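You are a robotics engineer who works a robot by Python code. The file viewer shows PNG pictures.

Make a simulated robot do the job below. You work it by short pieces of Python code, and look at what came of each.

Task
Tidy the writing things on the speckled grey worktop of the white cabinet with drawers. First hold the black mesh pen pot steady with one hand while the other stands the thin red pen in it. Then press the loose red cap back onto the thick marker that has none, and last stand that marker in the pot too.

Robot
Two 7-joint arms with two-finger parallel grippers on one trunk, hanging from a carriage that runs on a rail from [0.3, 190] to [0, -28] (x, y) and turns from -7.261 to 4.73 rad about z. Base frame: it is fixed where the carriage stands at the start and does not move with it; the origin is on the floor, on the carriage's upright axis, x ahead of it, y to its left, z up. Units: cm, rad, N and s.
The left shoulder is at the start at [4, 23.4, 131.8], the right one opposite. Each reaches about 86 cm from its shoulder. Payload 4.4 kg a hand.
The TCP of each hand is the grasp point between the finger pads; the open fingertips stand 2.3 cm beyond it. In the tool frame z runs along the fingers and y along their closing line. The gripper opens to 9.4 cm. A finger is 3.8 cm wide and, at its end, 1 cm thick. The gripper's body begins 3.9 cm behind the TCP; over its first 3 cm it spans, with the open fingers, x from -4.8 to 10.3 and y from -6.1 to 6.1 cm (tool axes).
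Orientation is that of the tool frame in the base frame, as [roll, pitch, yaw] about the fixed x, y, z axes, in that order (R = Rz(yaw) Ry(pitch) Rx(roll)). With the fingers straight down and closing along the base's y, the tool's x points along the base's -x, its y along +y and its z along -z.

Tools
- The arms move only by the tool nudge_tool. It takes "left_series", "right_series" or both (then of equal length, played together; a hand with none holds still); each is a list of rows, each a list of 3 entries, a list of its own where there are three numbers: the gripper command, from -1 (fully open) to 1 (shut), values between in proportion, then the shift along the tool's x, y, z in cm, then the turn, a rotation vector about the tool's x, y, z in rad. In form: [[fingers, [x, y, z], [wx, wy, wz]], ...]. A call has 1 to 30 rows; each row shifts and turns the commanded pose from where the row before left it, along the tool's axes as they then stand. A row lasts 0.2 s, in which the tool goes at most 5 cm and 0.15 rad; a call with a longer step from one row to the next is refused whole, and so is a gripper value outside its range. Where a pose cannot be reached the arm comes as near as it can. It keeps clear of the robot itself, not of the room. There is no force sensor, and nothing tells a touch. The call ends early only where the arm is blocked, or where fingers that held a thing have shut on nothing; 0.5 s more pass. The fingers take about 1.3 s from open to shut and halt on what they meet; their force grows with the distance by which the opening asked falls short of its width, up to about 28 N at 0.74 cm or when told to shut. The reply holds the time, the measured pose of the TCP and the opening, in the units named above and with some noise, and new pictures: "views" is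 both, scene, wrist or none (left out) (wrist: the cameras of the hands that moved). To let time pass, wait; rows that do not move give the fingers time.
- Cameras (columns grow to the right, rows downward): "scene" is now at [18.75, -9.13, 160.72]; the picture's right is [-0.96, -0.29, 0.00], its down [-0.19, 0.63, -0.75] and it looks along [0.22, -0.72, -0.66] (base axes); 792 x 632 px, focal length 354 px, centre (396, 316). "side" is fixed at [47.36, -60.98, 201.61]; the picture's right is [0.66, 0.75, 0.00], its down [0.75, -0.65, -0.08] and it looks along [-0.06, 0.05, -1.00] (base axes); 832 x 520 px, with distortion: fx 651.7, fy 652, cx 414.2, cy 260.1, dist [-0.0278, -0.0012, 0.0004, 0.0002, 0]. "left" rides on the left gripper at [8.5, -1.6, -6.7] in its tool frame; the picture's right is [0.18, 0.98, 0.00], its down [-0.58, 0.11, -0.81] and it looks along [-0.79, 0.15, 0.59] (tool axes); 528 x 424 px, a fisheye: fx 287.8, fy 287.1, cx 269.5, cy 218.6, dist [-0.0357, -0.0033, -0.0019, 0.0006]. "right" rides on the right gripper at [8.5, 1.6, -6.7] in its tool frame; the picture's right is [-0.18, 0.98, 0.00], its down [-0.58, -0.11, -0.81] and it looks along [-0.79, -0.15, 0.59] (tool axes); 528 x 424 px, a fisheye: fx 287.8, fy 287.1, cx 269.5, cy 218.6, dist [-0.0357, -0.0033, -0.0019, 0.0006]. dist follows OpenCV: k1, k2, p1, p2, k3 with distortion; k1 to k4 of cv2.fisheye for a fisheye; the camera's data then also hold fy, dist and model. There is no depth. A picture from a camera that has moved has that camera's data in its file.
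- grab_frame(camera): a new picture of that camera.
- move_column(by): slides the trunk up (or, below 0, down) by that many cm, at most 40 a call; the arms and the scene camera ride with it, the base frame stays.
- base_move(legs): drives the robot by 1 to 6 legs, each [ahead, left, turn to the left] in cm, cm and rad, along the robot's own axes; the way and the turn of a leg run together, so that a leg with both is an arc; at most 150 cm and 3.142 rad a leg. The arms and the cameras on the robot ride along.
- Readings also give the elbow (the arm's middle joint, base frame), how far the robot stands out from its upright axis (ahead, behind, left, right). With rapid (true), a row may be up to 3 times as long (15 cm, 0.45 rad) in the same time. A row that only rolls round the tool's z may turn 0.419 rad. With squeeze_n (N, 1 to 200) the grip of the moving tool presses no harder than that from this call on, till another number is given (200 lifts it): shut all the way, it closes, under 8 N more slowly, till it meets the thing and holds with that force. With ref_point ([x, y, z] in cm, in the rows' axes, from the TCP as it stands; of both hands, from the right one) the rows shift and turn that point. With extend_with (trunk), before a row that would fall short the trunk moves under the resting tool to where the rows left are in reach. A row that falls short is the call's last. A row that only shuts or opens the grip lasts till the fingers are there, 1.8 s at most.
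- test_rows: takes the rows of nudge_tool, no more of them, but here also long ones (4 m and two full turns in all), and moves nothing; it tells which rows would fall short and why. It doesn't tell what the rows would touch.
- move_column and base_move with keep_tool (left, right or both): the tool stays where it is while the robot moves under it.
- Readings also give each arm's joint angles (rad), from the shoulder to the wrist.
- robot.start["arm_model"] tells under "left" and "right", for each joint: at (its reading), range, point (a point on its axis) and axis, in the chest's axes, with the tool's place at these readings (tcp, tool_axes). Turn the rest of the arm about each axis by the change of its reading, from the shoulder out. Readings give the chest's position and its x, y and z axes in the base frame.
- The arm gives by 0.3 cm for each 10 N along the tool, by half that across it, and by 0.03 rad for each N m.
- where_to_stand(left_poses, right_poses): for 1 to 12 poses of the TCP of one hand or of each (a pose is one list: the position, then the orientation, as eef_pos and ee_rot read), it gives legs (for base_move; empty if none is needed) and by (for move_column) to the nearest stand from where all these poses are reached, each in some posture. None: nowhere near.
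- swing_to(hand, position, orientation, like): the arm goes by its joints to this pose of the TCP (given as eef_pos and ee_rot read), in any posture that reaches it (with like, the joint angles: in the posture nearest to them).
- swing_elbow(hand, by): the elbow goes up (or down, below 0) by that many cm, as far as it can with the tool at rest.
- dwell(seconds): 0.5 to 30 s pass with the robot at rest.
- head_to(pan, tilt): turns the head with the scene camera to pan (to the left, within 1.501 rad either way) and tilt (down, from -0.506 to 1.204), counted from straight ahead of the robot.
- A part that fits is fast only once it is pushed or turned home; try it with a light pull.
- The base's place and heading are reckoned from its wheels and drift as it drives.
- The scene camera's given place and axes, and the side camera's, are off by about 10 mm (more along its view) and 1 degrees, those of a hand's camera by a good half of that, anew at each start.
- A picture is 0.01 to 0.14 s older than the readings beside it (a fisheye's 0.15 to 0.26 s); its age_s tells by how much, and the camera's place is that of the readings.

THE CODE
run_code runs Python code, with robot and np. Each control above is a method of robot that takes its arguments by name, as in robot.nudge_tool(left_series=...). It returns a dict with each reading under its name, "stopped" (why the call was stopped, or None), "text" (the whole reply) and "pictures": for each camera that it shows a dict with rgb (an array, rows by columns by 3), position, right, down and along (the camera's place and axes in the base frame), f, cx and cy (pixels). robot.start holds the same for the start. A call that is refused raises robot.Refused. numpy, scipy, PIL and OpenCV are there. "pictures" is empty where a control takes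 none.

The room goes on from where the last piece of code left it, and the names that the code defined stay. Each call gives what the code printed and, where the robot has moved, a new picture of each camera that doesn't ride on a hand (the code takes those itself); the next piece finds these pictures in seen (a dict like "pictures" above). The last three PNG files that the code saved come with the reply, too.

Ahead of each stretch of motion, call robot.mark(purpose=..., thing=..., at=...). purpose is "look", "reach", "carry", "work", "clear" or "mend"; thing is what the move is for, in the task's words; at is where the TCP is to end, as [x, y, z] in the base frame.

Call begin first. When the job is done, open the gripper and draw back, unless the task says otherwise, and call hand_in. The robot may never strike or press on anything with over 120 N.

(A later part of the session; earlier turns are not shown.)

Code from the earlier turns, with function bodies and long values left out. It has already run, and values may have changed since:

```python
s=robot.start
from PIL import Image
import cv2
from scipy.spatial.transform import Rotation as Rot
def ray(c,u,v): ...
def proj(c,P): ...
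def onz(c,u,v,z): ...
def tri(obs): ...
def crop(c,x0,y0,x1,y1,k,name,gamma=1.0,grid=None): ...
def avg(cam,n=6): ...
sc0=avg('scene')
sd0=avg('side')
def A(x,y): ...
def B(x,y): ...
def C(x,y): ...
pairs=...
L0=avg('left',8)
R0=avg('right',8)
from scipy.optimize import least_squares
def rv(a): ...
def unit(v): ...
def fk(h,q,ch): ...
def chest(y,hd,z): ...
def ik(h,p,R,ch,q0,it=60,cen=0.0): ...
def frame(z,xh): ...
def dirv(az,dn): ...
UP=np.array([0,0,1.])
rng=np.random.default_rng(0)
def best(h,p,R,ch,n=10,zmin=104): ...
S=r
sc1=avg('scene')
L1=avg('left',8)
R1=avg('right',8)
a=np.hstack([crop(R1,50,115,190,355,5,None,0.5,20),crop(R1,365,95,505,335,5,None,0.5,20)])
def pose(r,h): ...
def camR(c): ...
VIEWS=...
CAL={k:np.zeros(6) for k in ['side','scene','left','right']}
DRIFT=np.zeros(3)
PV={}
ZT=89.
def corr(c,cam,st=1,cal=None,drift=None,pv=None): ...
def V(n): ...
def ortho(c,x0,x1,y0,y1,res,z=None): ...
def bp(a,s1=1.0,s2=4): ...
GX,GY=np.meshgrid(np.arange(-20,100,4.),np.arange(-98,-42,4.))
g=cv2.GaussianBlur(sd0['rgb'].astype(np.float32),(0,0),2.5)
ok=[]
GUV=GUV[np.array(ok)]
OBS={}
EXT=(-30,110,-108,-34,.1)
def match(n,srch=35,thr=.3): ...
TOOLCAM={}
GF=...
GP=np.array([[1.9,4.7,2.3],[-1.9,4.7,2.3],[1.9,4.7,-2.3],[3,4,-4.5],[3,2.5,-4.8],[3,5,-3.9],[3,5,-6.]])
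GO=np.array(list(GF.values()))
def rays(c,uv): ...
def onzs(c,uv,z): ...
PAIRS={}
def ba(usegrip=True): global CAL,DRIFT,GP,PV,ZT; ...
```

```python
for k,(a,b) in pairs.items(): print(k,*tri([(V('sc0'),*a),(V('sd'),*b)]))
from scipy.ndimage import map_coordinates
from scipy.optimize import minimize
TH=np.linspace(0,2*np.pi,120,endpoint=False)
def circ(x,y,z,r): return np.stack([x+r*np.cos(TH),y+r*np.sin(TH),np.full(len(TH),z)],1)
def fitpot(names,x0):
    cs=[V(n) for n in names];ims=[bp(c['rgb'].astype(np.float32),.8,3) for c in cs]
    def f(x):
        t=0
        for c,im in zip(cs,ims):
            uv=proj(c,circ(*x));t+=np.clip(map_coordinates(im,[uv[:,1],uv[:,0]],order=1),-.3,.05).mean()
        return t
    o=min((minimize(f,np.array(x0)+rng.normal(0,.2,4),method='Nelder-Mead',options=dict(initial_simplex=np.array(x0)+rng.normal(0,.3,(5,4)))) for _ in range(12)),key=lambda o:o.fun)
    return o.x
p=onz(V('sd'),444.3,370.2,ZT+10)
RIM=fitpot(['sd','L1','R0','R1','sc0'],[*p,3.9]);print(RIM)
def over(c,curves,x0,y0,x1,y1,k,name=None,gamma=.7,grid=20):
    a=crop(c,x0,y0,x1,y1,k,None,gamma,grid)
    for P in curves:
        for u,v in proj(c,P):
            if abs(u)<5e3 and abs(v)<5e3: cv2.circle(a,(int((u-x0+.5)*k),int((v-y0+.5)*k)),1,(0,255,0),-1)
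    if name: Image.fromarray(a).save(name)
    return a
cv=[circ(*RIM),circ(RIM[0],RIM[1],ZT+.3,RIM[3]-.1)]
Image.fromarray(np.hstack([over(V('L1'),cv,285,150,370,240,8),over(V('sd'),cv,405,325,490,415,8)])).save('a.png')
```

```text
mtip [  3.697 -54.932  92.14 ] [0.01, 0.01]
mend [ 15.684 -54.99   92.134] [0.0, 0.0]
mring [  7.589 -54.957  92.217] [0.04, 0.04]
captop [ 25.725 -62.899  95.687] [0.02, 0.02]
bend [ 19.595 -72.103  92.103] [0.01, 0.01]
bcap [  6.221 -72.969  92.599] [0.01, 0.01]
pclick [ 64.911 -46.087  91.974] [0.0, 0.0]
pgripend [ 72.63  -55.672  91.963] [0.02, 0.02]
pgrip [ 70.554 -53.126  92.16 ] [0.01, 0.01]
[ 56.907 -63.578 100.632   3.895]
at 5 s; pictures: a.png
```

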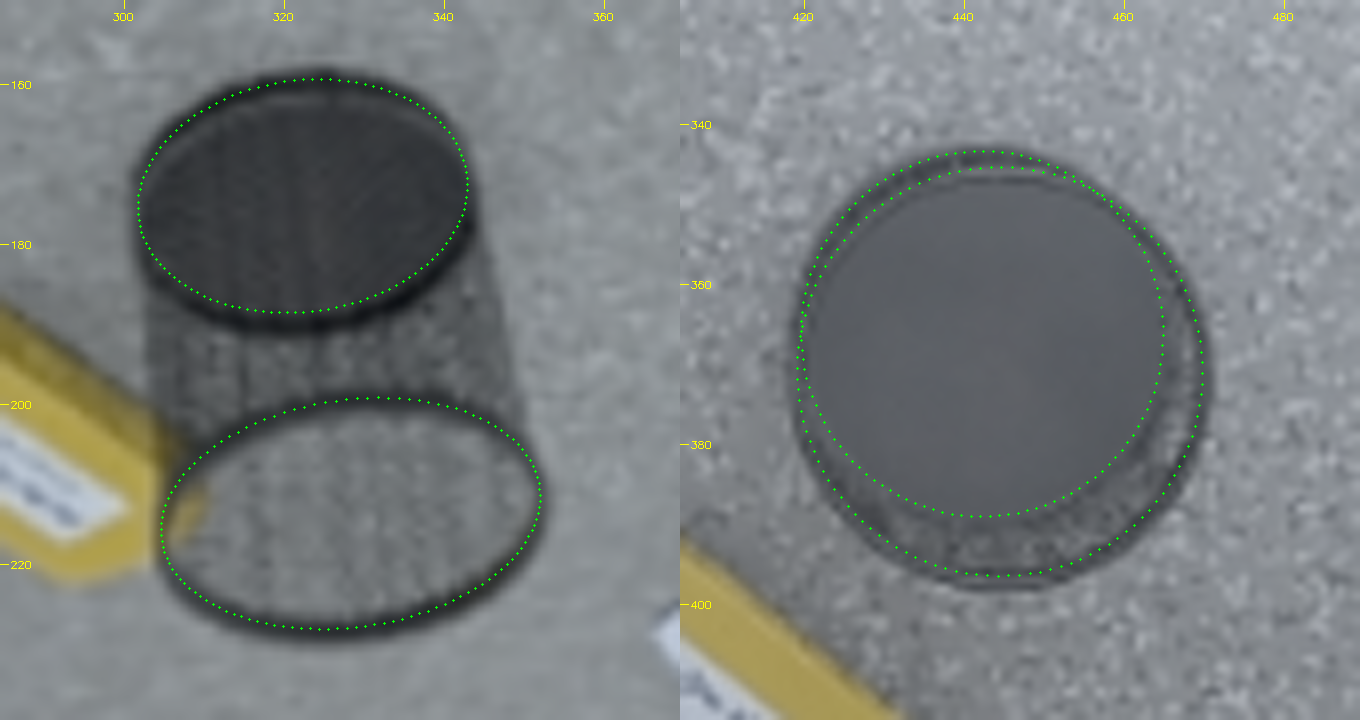

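```python
def prof(n,a=.25):
    t=(np.arange(n)+.5)/n;v=np.minimum(1,np.minimum(t,1-t)/a+.15);return np.cumsum(v)/v.sum()
def line(P0_,P1_,n,via=None,longway=False,a=.25):
    (p0,Q0),(p1,Q1)=P0_,P1_;w=Rot.from_matrix(Q0.T@Q1).as_rotvec()
    if longway: w=w*(1-2*np.pi/np.linalg.norm(w))
    p0=np.array(p0,float);p1=np.array(p1,float);c=(p0+p1)/2 if via is None else np.array(via,float)
    return [((1-t)**2*p0+2*t*(1-t)*c+t*t*p1,Q0@rv(w*t)) for t in prof(n,a)]
def rows(P,path,g):
    out=[];p,R=P;gs=np.broadcast_to(g,len(path))
    for (q,Q),gg in zip(path,gs):
        out.append([float(gg),[float(x) for x in R.T@(q-p)],[float(x) for x in Rot.from_matrix(R.T@Q).as_rotvec()]]);p,R=q,Q
    return out
def mx(rs): return max(np.linalg.norm(r[1]) for r in rs).round(2),max(np.linalg.norm(r[2]) for r in rs).round(3)
def gw(w): return 1-2*w/9.4
def CH(r): return (np.array(r['chest position']),Rot.from_matrix(np.array(r['chest axes']).T).as_matrix())
def sim(h,path,every=4):
    q=np.array(S[h+'_joint angles'])
    for i,(p,R) in enumerate(path):
        q,e,mg,pts=ik(h,p,R,CH(S),q,12,.03)
        if i%every==0 or i==len(path)-1 or e>.2: print(i,q.round(2),round(e,2),round(mg,2),pts[3].round(0),pts[5].round(0))
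POT=np.array([RIM[0],RIM[1],ZT])
Rpot=frame(dirv(-6,10),UP)
ppot=POT+[0,0,6.7]-1.1*Rpot[:,2]
prepot=ppot-10*dirv(-6,0)+[0,0,3]
pa=np.array([64.911,-46.087,91.9]);pb=np.array([72.63,-55.672,91.9]);pd=unit(pb-pa);paz=np.degrees(np.arctan2(pd[1],pd[0]));print(paz)
Rpen=frame(dirv(paz,78),-UP)
prepen=pa+3*pd-13*Rpen[:,2]
n=24
pr=line(pose(S,'right'),(prepot,Rpot),n,via=[22,-63,122]);pl=line(pose(S,'left'),(prepen,Rpen),16,via=[55,-45,121]);pl+=[pl[-1]]*(n-16)
rr=rows(pose(S,'right'),pr,-1);rl=rows(pose(S,'left'),pl,gw(5));print(mx(rr),mx(rl),prepot,prepen)
sim('right',pr);sim('left',pl)
print(robot.test_rows(left_series=rl,right_series=rr))
```

```text
-51.15478327675937
(np.float64(3.11), np.float64(0.133)) (np.float64(3.82), np.float64(0.018)) [ 45.884 -62.42  101.153] [ 65.097 -46.318 104.616]
0 [-0.    2.03  0.19  2.25  2.07 -1.42  0.71] 0.0 0.26 [-36. -65. 149.] [ -4. -71. 146.]
4 [-0.3   2.11  0.37  2.19  2.24 -1.18  0.95] 0.0 0.32 [-30. -67. 150.] [  1. -72. 143.]
8 [-0.68  2.2   0.57  2.12  2.44 -0.76  1.23] 0.0 0.37 [-23. -72. 148.] [  7. -72. 136.]
12 [-1.09  2.3   0.79  2.04  2.58 -0.29  1.45] 0.0 0.07 [-16. -75. 142.] [ 13. -71. 127.]
13 [-1.12  2.37  0.76  2.02  2.83 -0.15  1.09] 4.73 0.03 [-13. -75. 142.] [ 15. -70. 125.]
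14 [-1.12  2.43  0.75  2.03  2.83 -0.02  1.04] 9.92 0.03 [-11. -75. 143.] [ 16. -68. 125.]
15 [-1.12  2.54  0.61  1.99  1.75  0.29  2.64] 2.56 0.03 [ -7. -74. 143.] [ 16. -69. 121.]
16 [-1.12  2.54  0.61  2.01  1.97  0.35  2.53] 6.11 0.03 [ -7. -74. 143.] [ 16. -68. 121.]
17 [-1.12  2.54  0.61  2.02  2.12  0.41  2.48] 9.82 0.03 [ -7. -74. 143.] [ 16. -68. 121.]
18 [-1.12  2.54  0.61  2.03  2.24  0.46  2.47] 13.67 0.03 [ -7. -74. 143.] [ 16. -67. 121.]
19 [-1.12  2.54  0.61  2.04  2.34  0.5   2.48] 17.22 0.03 [ -7. -74. 143.] [ 16. -67. 121.]
20 [-1.12  2.54  0.61  2.04  2.4   0.53  2.5 ] 20.17 0.03 [ -7. -74. 143.] [ 16. -67. 121.]
21 [-1.12  2.54  0.62  2.04  2.45  0.55  2.52] 22.48 0.03 [ -7. -74. 143.] [ 16. -67. 121.]
22 [-1.12  2.54  0.62  2.04  2.49  0.56  2.53] 24.12 0.03 [ -7. -74. 143.] [ 16. -67. 121.]
23 [-1.12  2.54  0.62  2.04  2.51  0.57  2.54] 25.08 0.03 [ -7. -74. 143.] [ 16. -67. 121.]
0 [ 1.51  0.22 -1.31  1.77  1.55 -1.82  1.54] 0.0 0.19 [ 49. -29. 130.] [ 30. -54. 138.]
4 [ 1.56  0.5  -1.42  1.8   1.54 -1.7   1.26] 0.0 0.31 [ 54. -20. 132.] [ 41. -49. 137.]
8 [ 1.52  0.69 -1.5   1.68  1.44 -1.54  0.94] 0.0 0.47 [ 56. -13. 131.] [ 52. -46. 132.]
12 [ 1.42  0.72 -1.55  1.46  1.35 -1.34  0.67] 0.0 0.67 [ 56. -12. 127.] [ 61. -44. 124.]
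16 [ 1.37  0.7  -1.56  1.35  1.33 -1.24  0.58] 0.0 0.76 [ 56. -12. 126.] [ 63. -44. 120.]
20 [ 1.37  0.7  -1.56  1.35  1.33 -1.24  0.58] 0.0 0.76 [ 56. -12. 126.] [ 63. -44. 120.]
23 [ 1.37  0.7  -1.56  1.35  1.33 -1.24  0.58] 0.0 0.76 [ 56. -12. 126.] [ 63. -44. 120.]
{'stopped': None, 'text': 'right hand would fall short: row 15, 16, 17, 18, 19, 20, 21, 22, 23, 24 (row 15: joint 1, 5 at its end (1 is at the shoulder); short by 2.7 cm and 0.105 rad; another posture of the arm reaches the last pose; with extend_with the robot looks for a place from which the rows are in reach)', 'right hand would fall short': 'row 15, 16, 17, 18, 19, 20, 21, 22, 23, 24 (row 15: joint 1, 5 at its end (1 is at the shoulder); short by 2.7 cm and 0.105 rad; another posture of the arm reaches the last pose; with extend_with the robot looks for a place from which the rows are in reach)', 'pictures': {}}
at 5 s; pictures: scene, side
```

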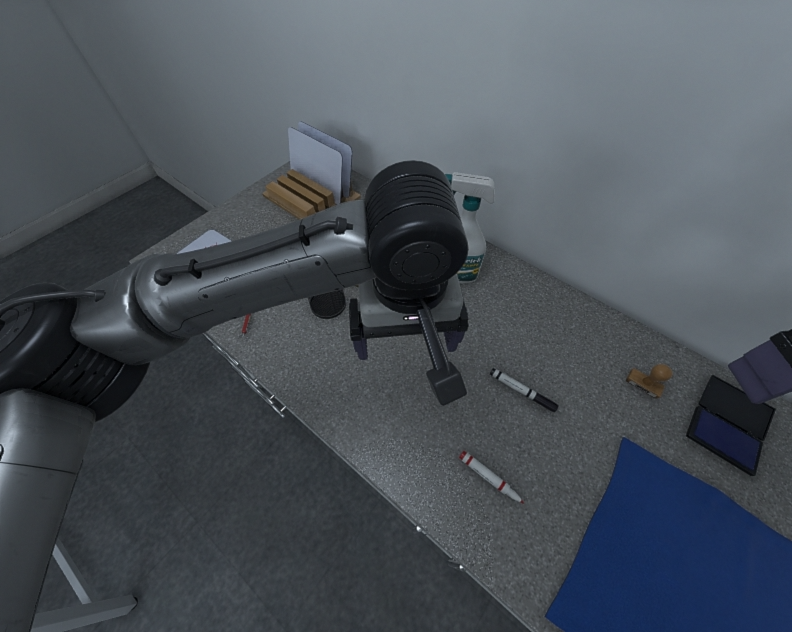

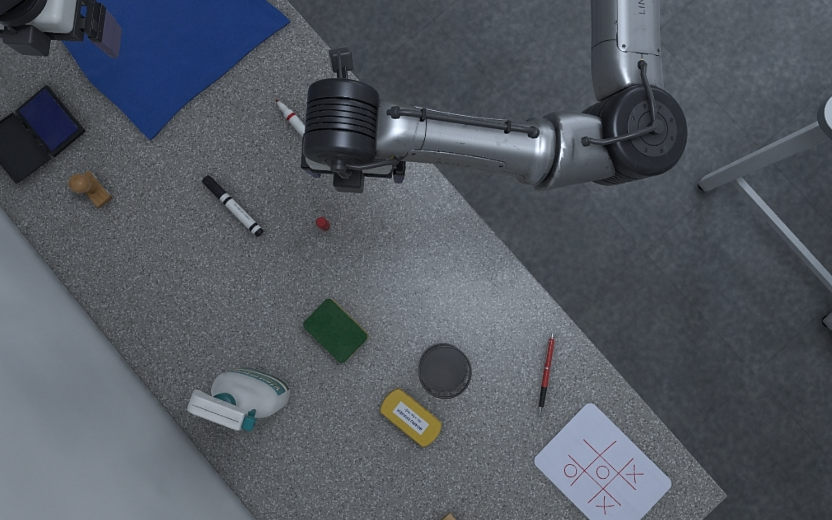

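```python
def jline(h,q0,q1,n=10):
    for t in np.linspace(0,1,n+1):
        q=q0+(q1-q0)*t;P,Q,pts,_=fk(h,q,CH(S));print(round(t,1),'tcp',P.round(0),'z',Q[:,2].round(2),'cam',(P+Q@[9.5,0,-7]).round(0),'wr',pts[5].round(0),'el',pts[3].round(0))
qT,e,mg,pts=ik('right',prepot,Rpot,CH(S),[1.15,.3,-1.9,1.3,-.9,-.6,-.7]);print(qT,e,mg,pts[3])
jline('right',np.array(S['right_joint angles']),qT)
print(ik('right',ppot,Rpot,CH(S),qT))
print(fk('right',S['right_joint angles'],CH(S))[0],fk('left',S['left_joint angles'],CH(S))[0])
```

```text
[ 1.277  0.338 -1.957  1.461 -0.699 -0.612 -0.938] 0.008512942326311416 0.6081536735072355 [  3.281 -70.31  120.197]
0.0 tcp [ -4. -71. 130.] z [ 0.  0. -1.] cam [-11. -64. 137.] wr [ -4. -71. 146.] el [-36. -64. 149.]
0.1 tcp [ -5. -78. 126.] z [ 0.13 -0.13 -0.98] cam [-13. -70. 131.] wr [ -7. -75. 142.] el [-39. -65. 143.]
0.2 tcp [ -6. -83. 120.] z [ 0.2  -0.24 -0.95] cam [-14. -76. 124.] wr [ -9. -79. 135.] el [-39. -67. 136.]
0.3 tcp [ -4. -87. 114.] z [ 0.24 -0.35 -0.91] cam [-14. -81. 117.] wr [ -8. -81. 129.] el [-38. -68. 130.]
0.4 tcp [  0. -89. 108.] z [ 0.28 -0.44 -0.85] cam [-11. -85. 110.] wr [ -4. -82. 122.] el [-35. -69. 124.]
0.5 tcp [  7. -89. 103.] z [ 0.34 -0.53 -0.78] cam [ -5. -87. 106.] wr [  1. -81. 116.] el [-30. -71. 120.]
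0.6 tcp [ 15. -87. 100.] z [ 0.45 -0.59 -0.68] cam [  4. -88. 104.] wr [  8. -78. 111.] el [-24. -72. 117.]
0.7 tcp [ 24. -84.  99.] z [ 0.59 -0.6  -0.54] cam [ 14. -87. 104.] wr [ 15. -74. 108.] el [-17. -73. 116.]
0.8 tcp [ 33. -78.  99.] z [ 0.75 -0.53 -0.39] cam [ 25. -82. 107.] wr [ 21. -69. 106.] el [-10. -73. 116.]
0.9 tcp [ 41. -70. 100.] z [ 0.9  -0.36 -0.25] cam [ 34. -73. 110.] wr [ 26. -65. 105.] el [ -3. -72. 117.]
1.0 tcp [ 46. -62. 101.] z [ 0.98 -0.1  -0.17] cam [ 41. -62. 112.] wr [ 30. -61. 104.] el [  3. -70. 120.]
(array([ 1.152,  0.045, -1.811,  0.868, -1.057, -0.356, -0.62 ]), np.float64(0.002271599098216534), np.float64(0.44685549495422805), array([[ -8.753, -33.885, 131.83 ],
       [-13.954, -39.007, 131.83 ],
       [ -7.128, -46.667, 127.259],
       [ 10.855, -62.284, 115.864],
       [ 20.26 , -64.221, 110.76 ],
       [ 39.962, -61.793, 100.967],
       [ 45.35 , -62.358, 100.014]]))
[ -3.991 -70.55  129.7  ] [ 28.578 -54.276 122.306]
at 5 s; pictures: none, as the robot has not moved
```

```python
def YP(yaw,dn):  # fingers toward azimuth yaw, dn deg below level, camera on the upper/forward side
    z=dirv(yaw,dn);x=dirv(yaw,dn-90);return np.stack([x,np.cross(z,x),z],1)
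def bez(ps,t):
    ps=[np.array(p,float) for p in ps]
    while len(ps)>1: ps=[a*(1-t)+b*t for a,b in zip(ps,ps[1:])]
    return ps[0]
p0,Q0=pose(S,'right');y0=np.degrees(np.arctan2(Q0[1,0],Q0[0,0]))
n=26
for mid in ([40,80],[10,85],[60,60]):
    pr=[(bez([p0,[24,-63,120],prepot],t),YP(*bez([[y0,90],mid,[-6,10]],t))) for t in prof(n,.2)]
    rr=rows(pose(S,'right'),pr,-1);print(mid,mx(rr));sim('right',pr,5)
    print(robot.test_rows(right_series=rr)['text'])
```

```text
[40, 80] (np.float64(2.7), np.float64(0.142))
0 [-0.01  2.04  0.19  2.26  2.06 -1.41  0.73] 0.0 0.26 [-35. -64. 149.] [ -3. -70. 146.]
5 [-0.42  2.32  0.42  2.18  2.2  -1.14  1.34] 0.0 0.25 [-24. -67. 155.] [  7. -70. 142.]
10 [-0.8   2.47  0.64  2.    2.36 -0.88  1.94] 0.0 0.09 [-13. -71. 151.] [ 16. -70. 136.]
15 [-1.12  2.54  0.8   1.89  2.28 -0.42  2.45] 0.44 0.03 [ -7. -74. 144.] [ 21. -69. 127.]
16 [-1.12  2.54  0.76  1.92  2.25 -0.27  2.54] 2.53 0.03 [ -7. -74. 144.] [ 20. -69. 126.]
17 [-1.12  2.54  0.73  1.95  2.12 -0.12  2.73] 4.69 0.03 [ -7. -74. 144.] [ 19. -68. 125.]
18 [-1.12  2.54  0.7   1.95  1.92 -0.    2.97] 7.09 0.03 [ -7. -74. 144.] [ 18. -69. 124.]
19 [-1.12  2.54  0.99  1.79  1.8  -0.06  2.97] 25.19 0.03 [ -7. -74. 144.] [ 24. -70. 133.]
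20 [-1.12  2.54  0.66  2.01  2.57  0.26  2.41] 12.91 0.03 [ -7. -74. 143.] [ 17. -67. 122.]
21 [-1.12  2.54  0.65  2.02  2.54  0.37  2.47] 16.52 0.03 [ -7. -74. 143.] [ 16. -67. 122.]
22 [-1.12  2.54  0.63  2.03  2.52  0.45  2.5 ] 19.69 0.03 [ -7. -74. 143.] [ 16. -67. 122.]
23 [-1.12  2.54  0.63  2.04  2.51  0.51  2.52] 22.24 0.03 [ -7. -74. 143.] [ 16. -67. 121.]
24 [-1.12  2.54  0.62  2.04  2.51  0.54  2.53] 24.05 0.03 [ -7. -74. 143.] [ 16. -67. 121.]
25 [-1.12  2.54  0.62  2.04  2.51  0.57  2.54] 25.08 0.03 [ -7. -74. 143.] [ 16. -67. 121.]
right hand would fall short: row 17, 18, 19, 20, 21, 22, 23, 24, 25, 26 (row 17: joint 1, 2 at its end (1 is at the shoulder); short by 1.0 cm and 0.035 rad; another posture of the arm reaches the last pose; with extend_with the robot looks for a place from which the rows are in reach)
[10, 85] (np.float64(2.7), np.float64(0.176))
0 [-0.    2.04  0.19  2.26  2.06 -1.41  0.74] 0.0 0.26 [-35. -64. 149.] [ -3. -70. 146.]
5 [-0.4   2.33  0.4   2.2   2.19 -1.11  1.51] 0.0 0.24 [-24. -67. 155.] [  6. -69. 142.]
10 [-0.75  2.49  0.59  2.05  2.29 -0.79  2.24] 0.0 0.07 [-13. -70. 153.] [ 15. -69. 136.]
15 [-1.11  2.54  0.8   1.93  1.94 -0.39  2.97] 1.41 0.03 [ -7. -74. 144.] [ 20. -68. 127.]
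16 [-1.12  2.54  0.83  1.88  1.94 -0.31  2.97] 5.7 0.03 [ -7. -74. 144.] [ 21. -69. 128.]
17 [-1.12  2.54  0.86  1.84  1.94 -0.22  2.97] 11.27 0.03 [ -7. -74. 144.] [ 22. -70. 129.]
18 [-1.12  2.54  0.89  1.8   1.93 -0.12  2.97] 17.17 0.03 [ -7. -74. 144.] [ 23. -71. 130.]
19 [-1.12  2.54  0.92  1.77  1.9  -0.03  2.97] 23.41 0.03 [ -7. -74. 144.] [ 23. -71. 132.]
20 [-1.12  2.54  0.67  2.03  2.83  0.34  2.22] 13.31 0.03 [ -7. -74. 143.] [ 17. -67. 122.]
21 [-1.12  2.54  0.66  2.04  2.72  0.41  2.33] 16.82 0.03 [ -7. -74. 143.] [ 16. -67. 122.]
22 [-1.12  2.54  0.64  2.04  2.63  0.47  2.43] 19.9 0.03 [ -7. -74. 143.] [ 16. -67. 122.]
23 [-1.12  2.54  0.63  2.04  2.57  0.52  2.48] 22.34 0.03 [ -7. -74. 143.] [ 16. -67. 121.]
24 [-1.12  2.54  0.62  2.04  2.53  0.55  2.52] 24.09 0.03 [ -7. -74. 143.] [ 16. -67. 121.]
25 [-1.12  2.54  0.62  2.04  2.51  0.57  2.54] 25.08 0.03 [ -7. -74. 143.] [ 16. -67. 121.]
right hand would fall short: row 16, 17, 18, 19, 20, 21, 22, 23, 24, 25, 26 (row 16: joint 2, 7 at its end (1 is at the shoulder); short by 0.8 cm and 0.035 rad; another posture of the arm reaches the last pose; with extend_with the robot looks for a place from which the rows are in reach)
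[60, 60] (np.float64(2.7), np.float64(0.129))
0 [-0.01  2.05  0.2   2.25  2.06 -1.42  0.72] 0.0 0.26 [-35. -65. 149.] [ -3. -70. 146.]
5 [-0.47  2.31  0.45  2.13  2.29 -1.21  1.18] 0.0 0.26 [-23. -68. 154.] [  7. -71. 142.]
10 [-0.87  2.43  0.69  1.93  2.53 -0.97  1.62] 0.0 0.14 [-13. -72. 149.] [ 16. -73. 134.]
15 [-1.12  2.54  0.74  1.84  2.83 -0.44  1.78] 1.12 0.03 [ -7. -74. 144.] [ 20. -71. 126.]
16 [-1.12  2.54  0.74  1.88  2.83 -0.28  1.88] 3.98 0.03 [ -7. -74. 144.] [ 20. -71. 125.]
17 [-1.12  2.54  0.7   1.89  2.83 -0.16  1.55] 12.5 0.03 [ -7. -74. 144.] [ 19. -70. 124.]
18 [-1.12  2.54  0.49  1.87  1.97  0.41  2.97] 18.74 0.03 [ -7. -74. 143.] [ 15. -74. 119.]
19 [-1.12  2.54  0.65  1.97  1.83  0.21  2.97] 11.06 0.03 [ -7. -74. 143.] [ 17. -69. 122.]
20 [-1.12  2.54  0.64  1.99  2.15  0.29  2.77] 13.37 0.03 [ -7. -74. 143.] [ 17. -68. 122.]
21 [-1.12  2.54  0.63  2.01  2.32  0.39  2.64] 16.83 0.03 [ -7. -74. 143.] [ 16. -68. 121.]
22 [-1.12  2.54  0.62  2.03  2.41  0.46  2.59] 19.89 0.03 [ -7. -74. 143.] [ 16. -67. 121.]
23 [-1.12  2.54  0.62  2.03  2.46  0.51  2.56] 22.34 0.03 [ -7. -74. 143.] [ 16. -67. 121.]
24 [-1.12  2.54  0.62  2.04  2.49  0.55  2.55] 24.09 0.03 [ -7. -74. 143.] [ 16. -67. 121.]
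25 [-1.12  2.54  0.62  2.04  2.5   0.57  2.54] 25.08 0.03 [ -7. -74. 143.] [ 16. -67. 121.]
right hand would fall short: row 17, 18, 19, 20, 21, 22, 23, 24, 25, 26 (row 17: joint 1, 2, 5 at its end (1 is at the shoulder); short by 2.2 cm and 0.105 rad; another posture of the arm reaches the last pose; with extend_with the robot looks for a place from which the rows are in reach)
at 5 s; pictures: scene, side
```

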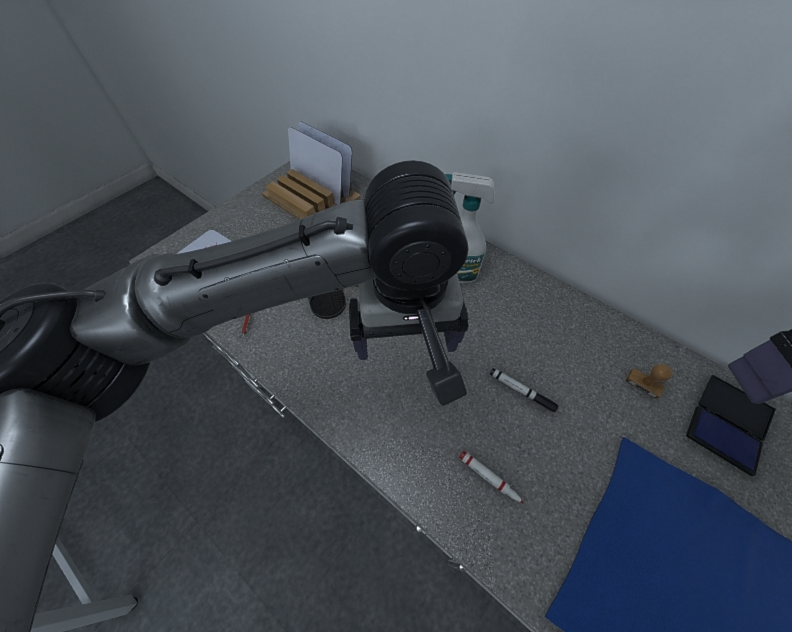

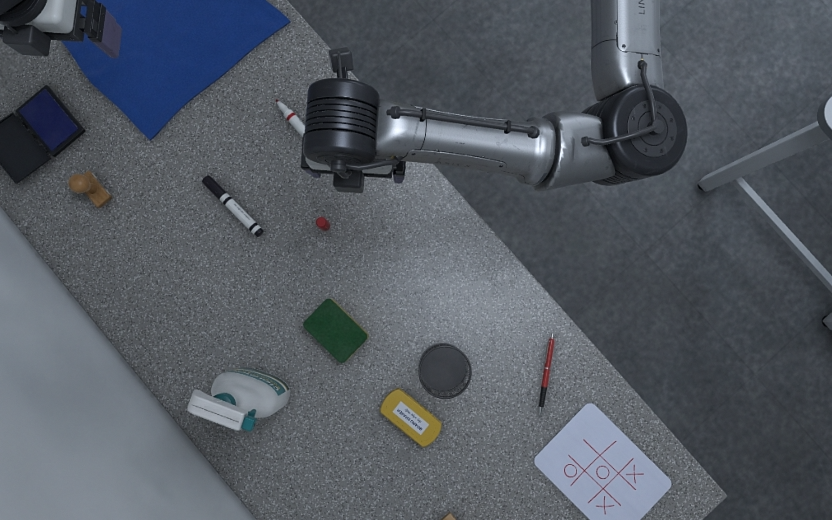

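```python
for pm,Rm in [([22,-62,120],YP(40,55)),([26,-60,120],YP(15,35))]:
    qM,e,mg,pts=ik('right',np.array(pm,float),Rm,CH(S),[1.3,.9,-1.5,2.0,.3,-.6,-.5]);print(qM,e,mg,pts[3])
    o=best('right',pm,Rm,CH(S),n=30,zmin=118)
    for x in o: print('   ',x)
```

```text
[ 2.33   0.656 -2.533  2.086 -0.585  0.474 -0.953] 0.0014439178401947706 0.03285727674532968 [-12.32  -71.208 151.134]
    (np.float64(0.43), array([ 1.83,  0.91, -1.85,  2.09, -1.21,  0.87, -0.46]), array([-17., -76., 138.]))
    (np.float64(0.43), array([ 1.1 ,  0.82, -0.92,  2.09, -1.51,  1.39, -0.34]), array([-15., -75., 121.]))
    (np.float64(0.43), array([ 1.15,  0.85, -0.99,  2.09, -1.49,  1.34, -0.34]), array([-15., -75., 122.]))
    (np.float64(0.37), array([ 1.94,  0.89, -1.99,  2.09,  2.  , -0.79,  2.64]), array([-16., -76., 140.]))
    (np.float64(0.35), array([ 1.92,  0.9 , -1.96,  2.09,  1.99, -0.81,  2.65]), array([-16., -76., 139.]))
    (np.float64(0.28), array([ 2.16,  0.8 , -2.28,  2.09,  2.21, -0.62,  2.48]), array([-15., -74., 146.]))
    (np.float64(0.2), array([ 1.03,  0.78, -0.83,  2.09,  1.6 , -1.46,  2.81]), array([-14., -74., 119.]))
    (np.float64(0.2), array([ 1.03,  0.78, -0.83,  2.09,  1.6 , -1.47,  2.81]), array([-14., -74., 119.]))
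    (np.float64(0.19), array([ 2.23,  0.75, -2.37,  2.09, -0.84,  0.57, -0.74]), array([-14., -73., 148.]))
    (np.float64(0.18), array([-0.92,  2.39,  0.77,  2.09,  2.3 , -0.57,  2.41]), array([-14., -73., 147.]))
    (np.float64(0.18), array([-0.92,  2.39,  0.77,  2.09,  2.3 , -0.57,  2.41]), array([-14., -73., 147.]))
    (np.float64(0.17), array([-0.91,  2.39,  0.76,  2.09, -0.83,  0.56, -0.74]), array([-14., -73., 148.]))
    (np.float64(0.17), array([-0.9 ,  2.4 ,  0.75,  2.09, -0.81,  0.56, -0.76]), array([-14., -73., 148.]))
    (np.float64(0.17), array([-0.91,  2.4 ,  0.75,  2.09, -0.82,  0.56, -0.75]), array([-14., -73., 148.]))
    (np.float64(0.14), array([-0.88,  2.42,  0.71,  2.09, -0.76,  0.53, -0.8 ]), array([-13., -72., 149.]))
[ 2.183  0.719 -2.418  2.234  0.348 -0.185 -1.652] 0.0034484544104273294 0.14783872735589965 [-12.513 -73.408 146.888]
    (np.float64(0.22), array([ 1.36,  0.93, -1.4 ,  2.23,  1.18, -0.72, -2.78]), array([-17., -76., 127.]))
    (np.float64(0.16), array([-0.99,  2.4 ,  0.77,  2.23,  0.52, -0.2 , -1.84]), array([-13., -74., 146.]))
    (np.float64(0.09), array([-1.06,  2.35,  0.86,  2.23, -2.38,  0.25,  1.02]), array([-14., -75., 144.]))
    (np.float64(0.03), array([-0.85,  2.54,  0.57,  2.23,  2.68,  0.19,  2.37]), array([-10., -71., 151.]))
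    (np.float64(0.03), array([-0.85,  2.54,  0.57,  2.23,  2.68,  0.19,  2.37]), array([-10., -71., 151.]))
    (np.float64(0.03), array([-0.85,  2.54,  0.57,  2.23,  2.68,  0.19,  2.37]), array([-10., -71., 151.]))
    (np.float64(0.03), array([-0.85,  2.54,  0.57,  2.23,  2.68,  0.19,  2.37]), array([-10., -71., 151.]))
at 5 s; pictures: none, as the robot has not moved
```

```python
qM=np.array([1.7,.62,-1.95,1.98,.5,-.95,-.3])
jline('right',np.array(S['right_joint angles']),qM)
PM,QM,_,_=fk('right',qM,CH(S))
S2=dict(S);S2['right_joint angles']=qM;S_=S;S=S2
pr=line((PM,QM),(prepot,Rpot),14);print(mx(rows((PM,QM),pr,-1)));sim('right',pr,2);S=S_
```

```text
0.0 tcp [ -4. -71. 130.] z [ 0.  0. -1.] cam [-11. -64. 137.] wr [ -4. -71. 146.] el [-36. -64. 149.]
0.1 tcp [ -5. -74. 127.] z [ 0.12 -0.04 -0.99] cam [-13. -67. 133.] wr [ -7. -73. 143.] el [-39. -65. 144.]
0.2 tcp [ -5. -77. 123.] z [ 0.22 -0.08 -0.97] cam [-14. -70. 128.] wr [ -9. -76. 139.] el [-40. -66. 138.]
0.3 tcp [ -3. -79. 119.] z [ 0.3  -0.11 -0.95] cam [-12. -73. 123.] wr [ -8. -77. 135.] el [-39. -67. 133.]
0.4 tcp [  1. -79. 116.] z [ 0.37 -0.14 -0.92] cam [ -9. -75. 119.] wr [ -5. -77. 131.] el [-36. -69. 129.]
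0.5 tcp [  7. -79. 114.] z [ 0.43 -0.17 -0.89] cam [ -4. -76. 115.] wr [ -0. -76. 128.] el [-32. -71. 126.]
0.6 tcp [ 13. -78. 112.] z [ 0.49 -0.21 -0.85] cam [  2. -77. 114.] wr [  5. -74. 126.] el [-27. -73. 124.]
0.7 tcp [ 20. -76. 112.] z [ 0.54 -0.25 -0.8 ] cam [  8. -77. 114.] wr [ 11. -72. 125.] el [-22. -75. 125.]
0.8 tcp [ 26. -73. 113.] z [ 0.6  -0.3  -0.74] cam [ 15. -77. 115.] wr [ 16. -68. 125.] el [-16. -76. 127.]
0.9 tcp [ 31. -70. 114.] z [ 0.67 -0.35 -0.66] cam [ 21. -76. 118.] wr [ 20. -65. 125.] el [-10. -76. 130.]
1.0 tcp [ 34. -68. 115.] z [ 0.73 -0.38 -0.57] cam [ 26. -74. 121.] wr [ 23. -62. 125.] el [ -5. -75. 135.]
(np.float64(1.66), np.float64(0.133))
0 [ 1.68  0.61 -1.95  1.98  0.47 -0.95 -0.32] 0.0 0.54 [ -5. -75. 134.] [ 23. -62. 124.]
2 [ 1.64  0.57 -1.97  1.94  0.31 -0.95 -0.39] 0.0 0.57 [ -3. -75. 133.] [ 24. -61. 121.]
4 [ 1.57  0.52 -2.    1.88  0.09 -0.93 -0.49] 0.0 0.56 [ -2. -74. 131.] [ 25. -60. 117.]
6 [ 1.52  0.46 -2.04  1.8  -0.11 -0.89 -0.59] 0.0 0.53 [  0. -74. 129.] [ 26. -60. 113.]
8 [ 1.46  0.41 -2.06  1.7  -0.31 -0.83 -0.69] 0.0 0.5 [  2. -73. 126.] [ 27. -60. 110.]
10 [ 1.4   0.35 -2.08  1.58 -0.51 -0.75 -0.77] 0.0 0.49 [  3. -71. 124.] [ 29. -60. 107.]
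12 [ 1.36  0.31 -2.07  1.48 -0.67 -0.68 -0.82] 0.0 0.49 [  4. -70. 123.] [ 30. -61. 104.]
13 [ 1.34  0.31 -2.06  1.46 -0.7  -0.66 -0.84] 0.0 0.5 [  4. -70. 122.] [ 30. -61. 104.]
at 5 s; pictures: none, as the robot has not moved
```

```python
PM=np.array([32,-62,115.]);QM2=rv([0,0,.15])@QM
qM2,e,mg,pts=ik('right',PM,QM2,CH(S),qM);print(qM2,e,mg);assert e<.1 and mg>.3
LOG=[]
def show(r):
    print('t',r['t'],'stopped',r['stopped'])
    for h in('left','right'): print(' ',h,r[h+'_eef_pos'],r[h+'_ee_rot'],r[h+'_width'],r[h+'_joint angles'],r[h+'_elbow'])
    print('  chest',r['chest position'],{k:v for k,v in r.items() if k not in s and k!='pictures'})
def go(**k):
    global S
    S=robot.nudge_tool(**k);LOG.append(S);show(S);return S
def snap(n,cam,k=8):
    VIEWS[n]=(avg(cam,k),cam,1);return VIEWS[n][0]
robot.mark(purpose='reach',thing='thin red pen',at=[66.3,-47.8,94])
go(left_series=rl[:16])
robot.mark(purpose='reach',thing='black mesh pen pot',at=[float(x) for x in ppot])
S=robot.swing_to(hand='right',position=PM.tolist(),orientation=Rot.from_matrix(QM2).as_euler('xyz').tolist(),like=qM2.tolist());show(S)
pr=line(pose(S,'right'),(prepot,Rpot),15);rr=rows(pose(S,'right'),pr,-1);print(mx(rr))
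t=robot.test_rows(right_series=rr)['text'];print(t)
if 'short' not in t and S['stopped'] is None:
    go(right_series=rr)
    crop(snap('L2','left'),0,0,528,424,2,'a.png',0.8);crop(snap('R2','right'),0,0,528,424,2,'b.png',0.7)
```

```text
[ 1.694  0.638 -1.957  2.152  0.436 -0.965 -0.296] 0.004339884298069241 0.3609549534818899
t 8.2 stopped None
  left [64.99, -46.22, 104.49] [3.14, 0.21, 2.252] 5.04 [1.283, 0.698, -1.415, 1.36, 1.248, -1.316, 0.574] [55.97, -11.58, 123.68]
  right [-4.0, -70.51, 129.65] [-3.141, 0.001, 2.349] 9.41 [0.03, 2.023, 0.173, 2.255, 2.047, -1.436, 0.684] [-35.89, -64.46, 148.94]
  chest [-0.06, -19.7, 131.87] {"left joints allow a turn about the tool's z of": [3.491, -2.443]}
t 12.3 stopped None
  left [64.91, -46.34, 104.52] [3.141, 0.209, 2.25] 5.04 [1.29, 0.698, -1.436, 1.358, 1.255, -1.304, 0.578] [56.02, -11.84, 124.02]
  right [31.98, -62.12, 114.91] [-2.194, -0.227, -1.737] 9.41 [1.682, 0.641, -1.951, 2.15, 0.428, -0.963, -0.302] [-6.03, -75.69, 134.31]
  chest [-0.16, -19.61, 131.98] {}
(np.float64(1.59), np.float64(0.118))
every row is in reach
t 15.7 stopped None
  left [64.96, -46.35, 104.56] [3.14, 0.21, 2.252] 5.04 [1.293, 0.7, -1.435, 1.361, 1.257, -1.307, 0.578] [55.77, -12.0, 123.83]
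  right [45.74, -62.36, 101.38] [-3.133, -1.4, -0.121] 9.41 [1.391, 0.284, -2.143, 1.471, -0.688, -0.714, -0.775] [5.24, -69.81, 123.56]
  chest [-0.02, -19.64, 131.82] {"right joints allow a turn about the tool's z of": [5.934, -2.618]}
at 16 s; pictures: scene, side, a.png, b.png
```

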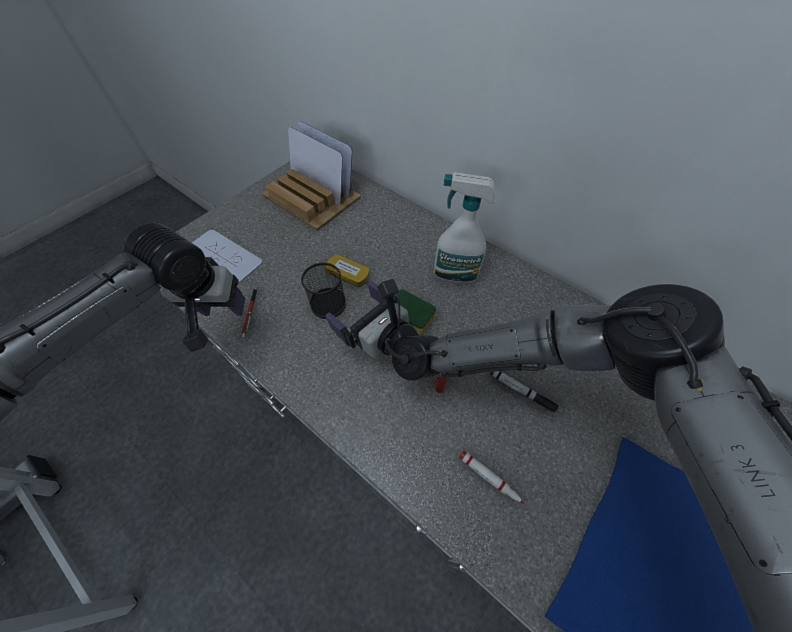

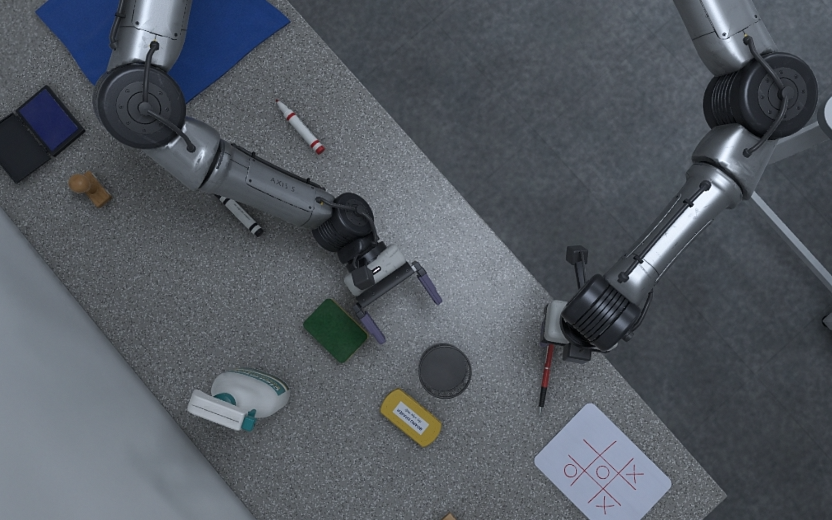

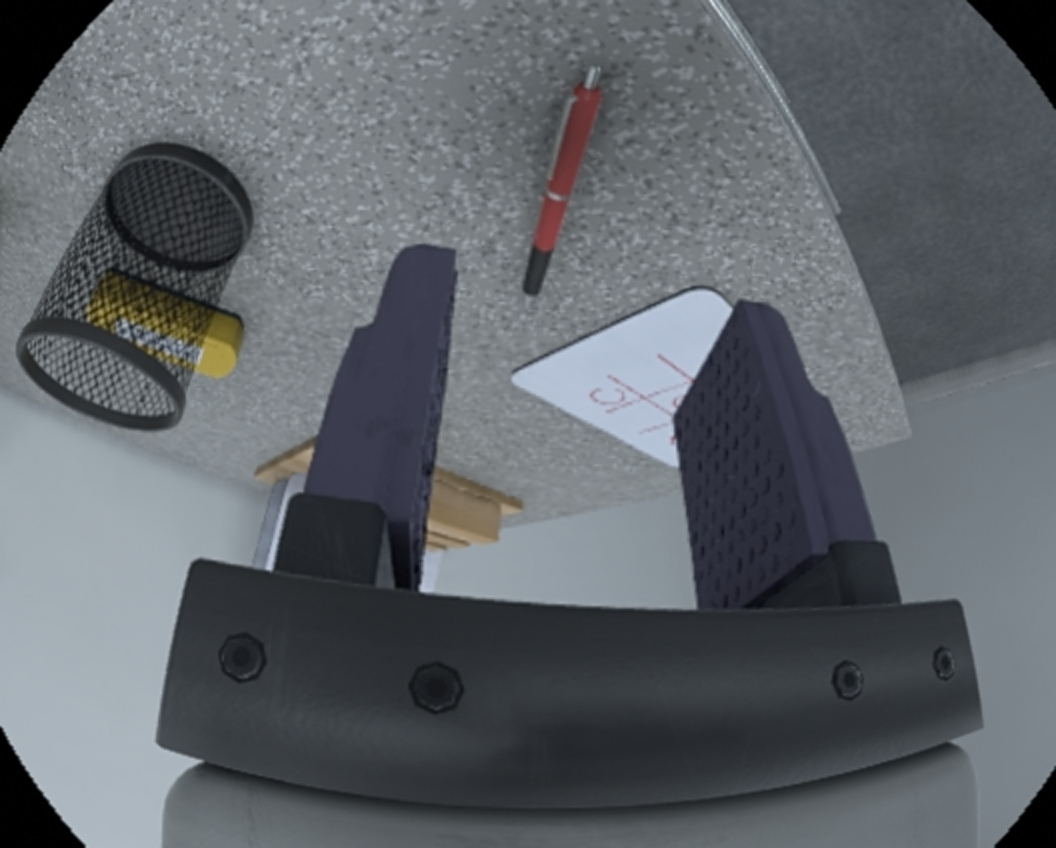

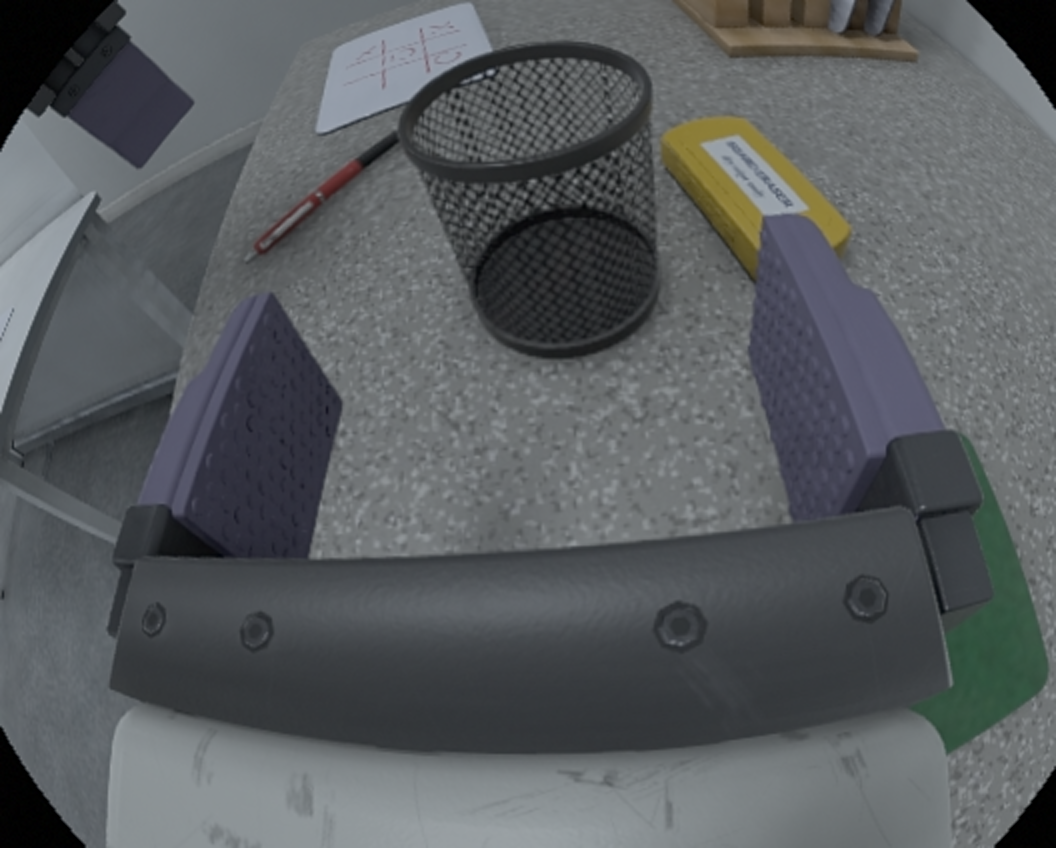

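```python
match('L2',20);match('R2',20);ba()
L2=VIEWS['L2'][0];R2=VIEWS['R2'][0]
def fing(w):
    g=GP[0,1]-4.705+w/2;o=[]
    for sg in(-1,1):
        cs=np.array([[GP[2,0],sg*g,GP[2,2]],[GP[0,0],sg*g,GP[0,2]],[GP[1,0],sg*g,GP[1,2]],[-GP[2,0],sg*g,GP[2,2]]])
        o+=[np.linspace(a,b,12) for a,b in zip(cs,cs[1:])]
    return np.vstack(o)
def TC(h): return corr(TOOLCAM[h],h)
c=TC('left');c['rgb']=L2['rgb'];over(c,[fing(5.04)],170,110,430,310,5,'a.png')
p,R=pose(S,'left');over(V('R2'),[p+fing(5.04)@R.T],0,0,210,150,6,'b.png')
RIM=fitpot(['sd','L1','R0','L2','R2'],RIM);print(RIM)
cv=[circ(*RIM),circ(RIM[0],RIM[1],ZT,RIM[3]+.1)]
Image.fromarray(np.hstack([over(V('L2'),cv,0,60,140,230,5),over(V('R2'),cv,190,10,340,180,5)])).save('c.png')
```

```text
L2 17 [0.153 0.213 0.613] [0.474 0.179 0.251]
R2 32 [0.341 0.133 0.714] [0.029 0.033 0.226]
sd sc0 151 med cm 0.008 | sd L0 11 med cm 0.015 | sd R0 91 med cm 0.01 | sd sc1 129 med cm 0.007 | sd L1 118 med cm 0.014 | sd R1 116 med cm 0.012 | sd L2 17 med cm 0.007 | sd R2 32 med cm 0.007 | g 2.3 g 2.0 g 1.1 g 0.6 
ZT 91.22049981548766 0.13712482525064057 drift [-0.081  0.02   0.   ] cost 195.41698587471492
side [ 0.328  0.229 -0.563 -0.    -0.005  0.003] [0.119 0.139 0.158 0.001 0.001 0.001]
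scene [-0.296 -0.554  0.761  0.014  0.016  0.015] [0.107 0.098 0.148 0.002 0.002 0.002]
left [-0.705 -0.227  0.942 -0.004 -0.006 -0.007] [0.023 0.057 0.133 0.001 0.001 0.001]
right [ 0.371  0.271  0.787 -0.01   0.002 -0.005] [0.019 0.059 0.135 0.001 0.001 0.001]
[[ 1.857  4.899  2.239]
 [-1.859  4.897  2.239]
 [ 1.87   4.905 -3.012]]
[ 57.082 -63.541 100.759   3.946]
at 16 s; pictures: a.png, b.png, c.png
```

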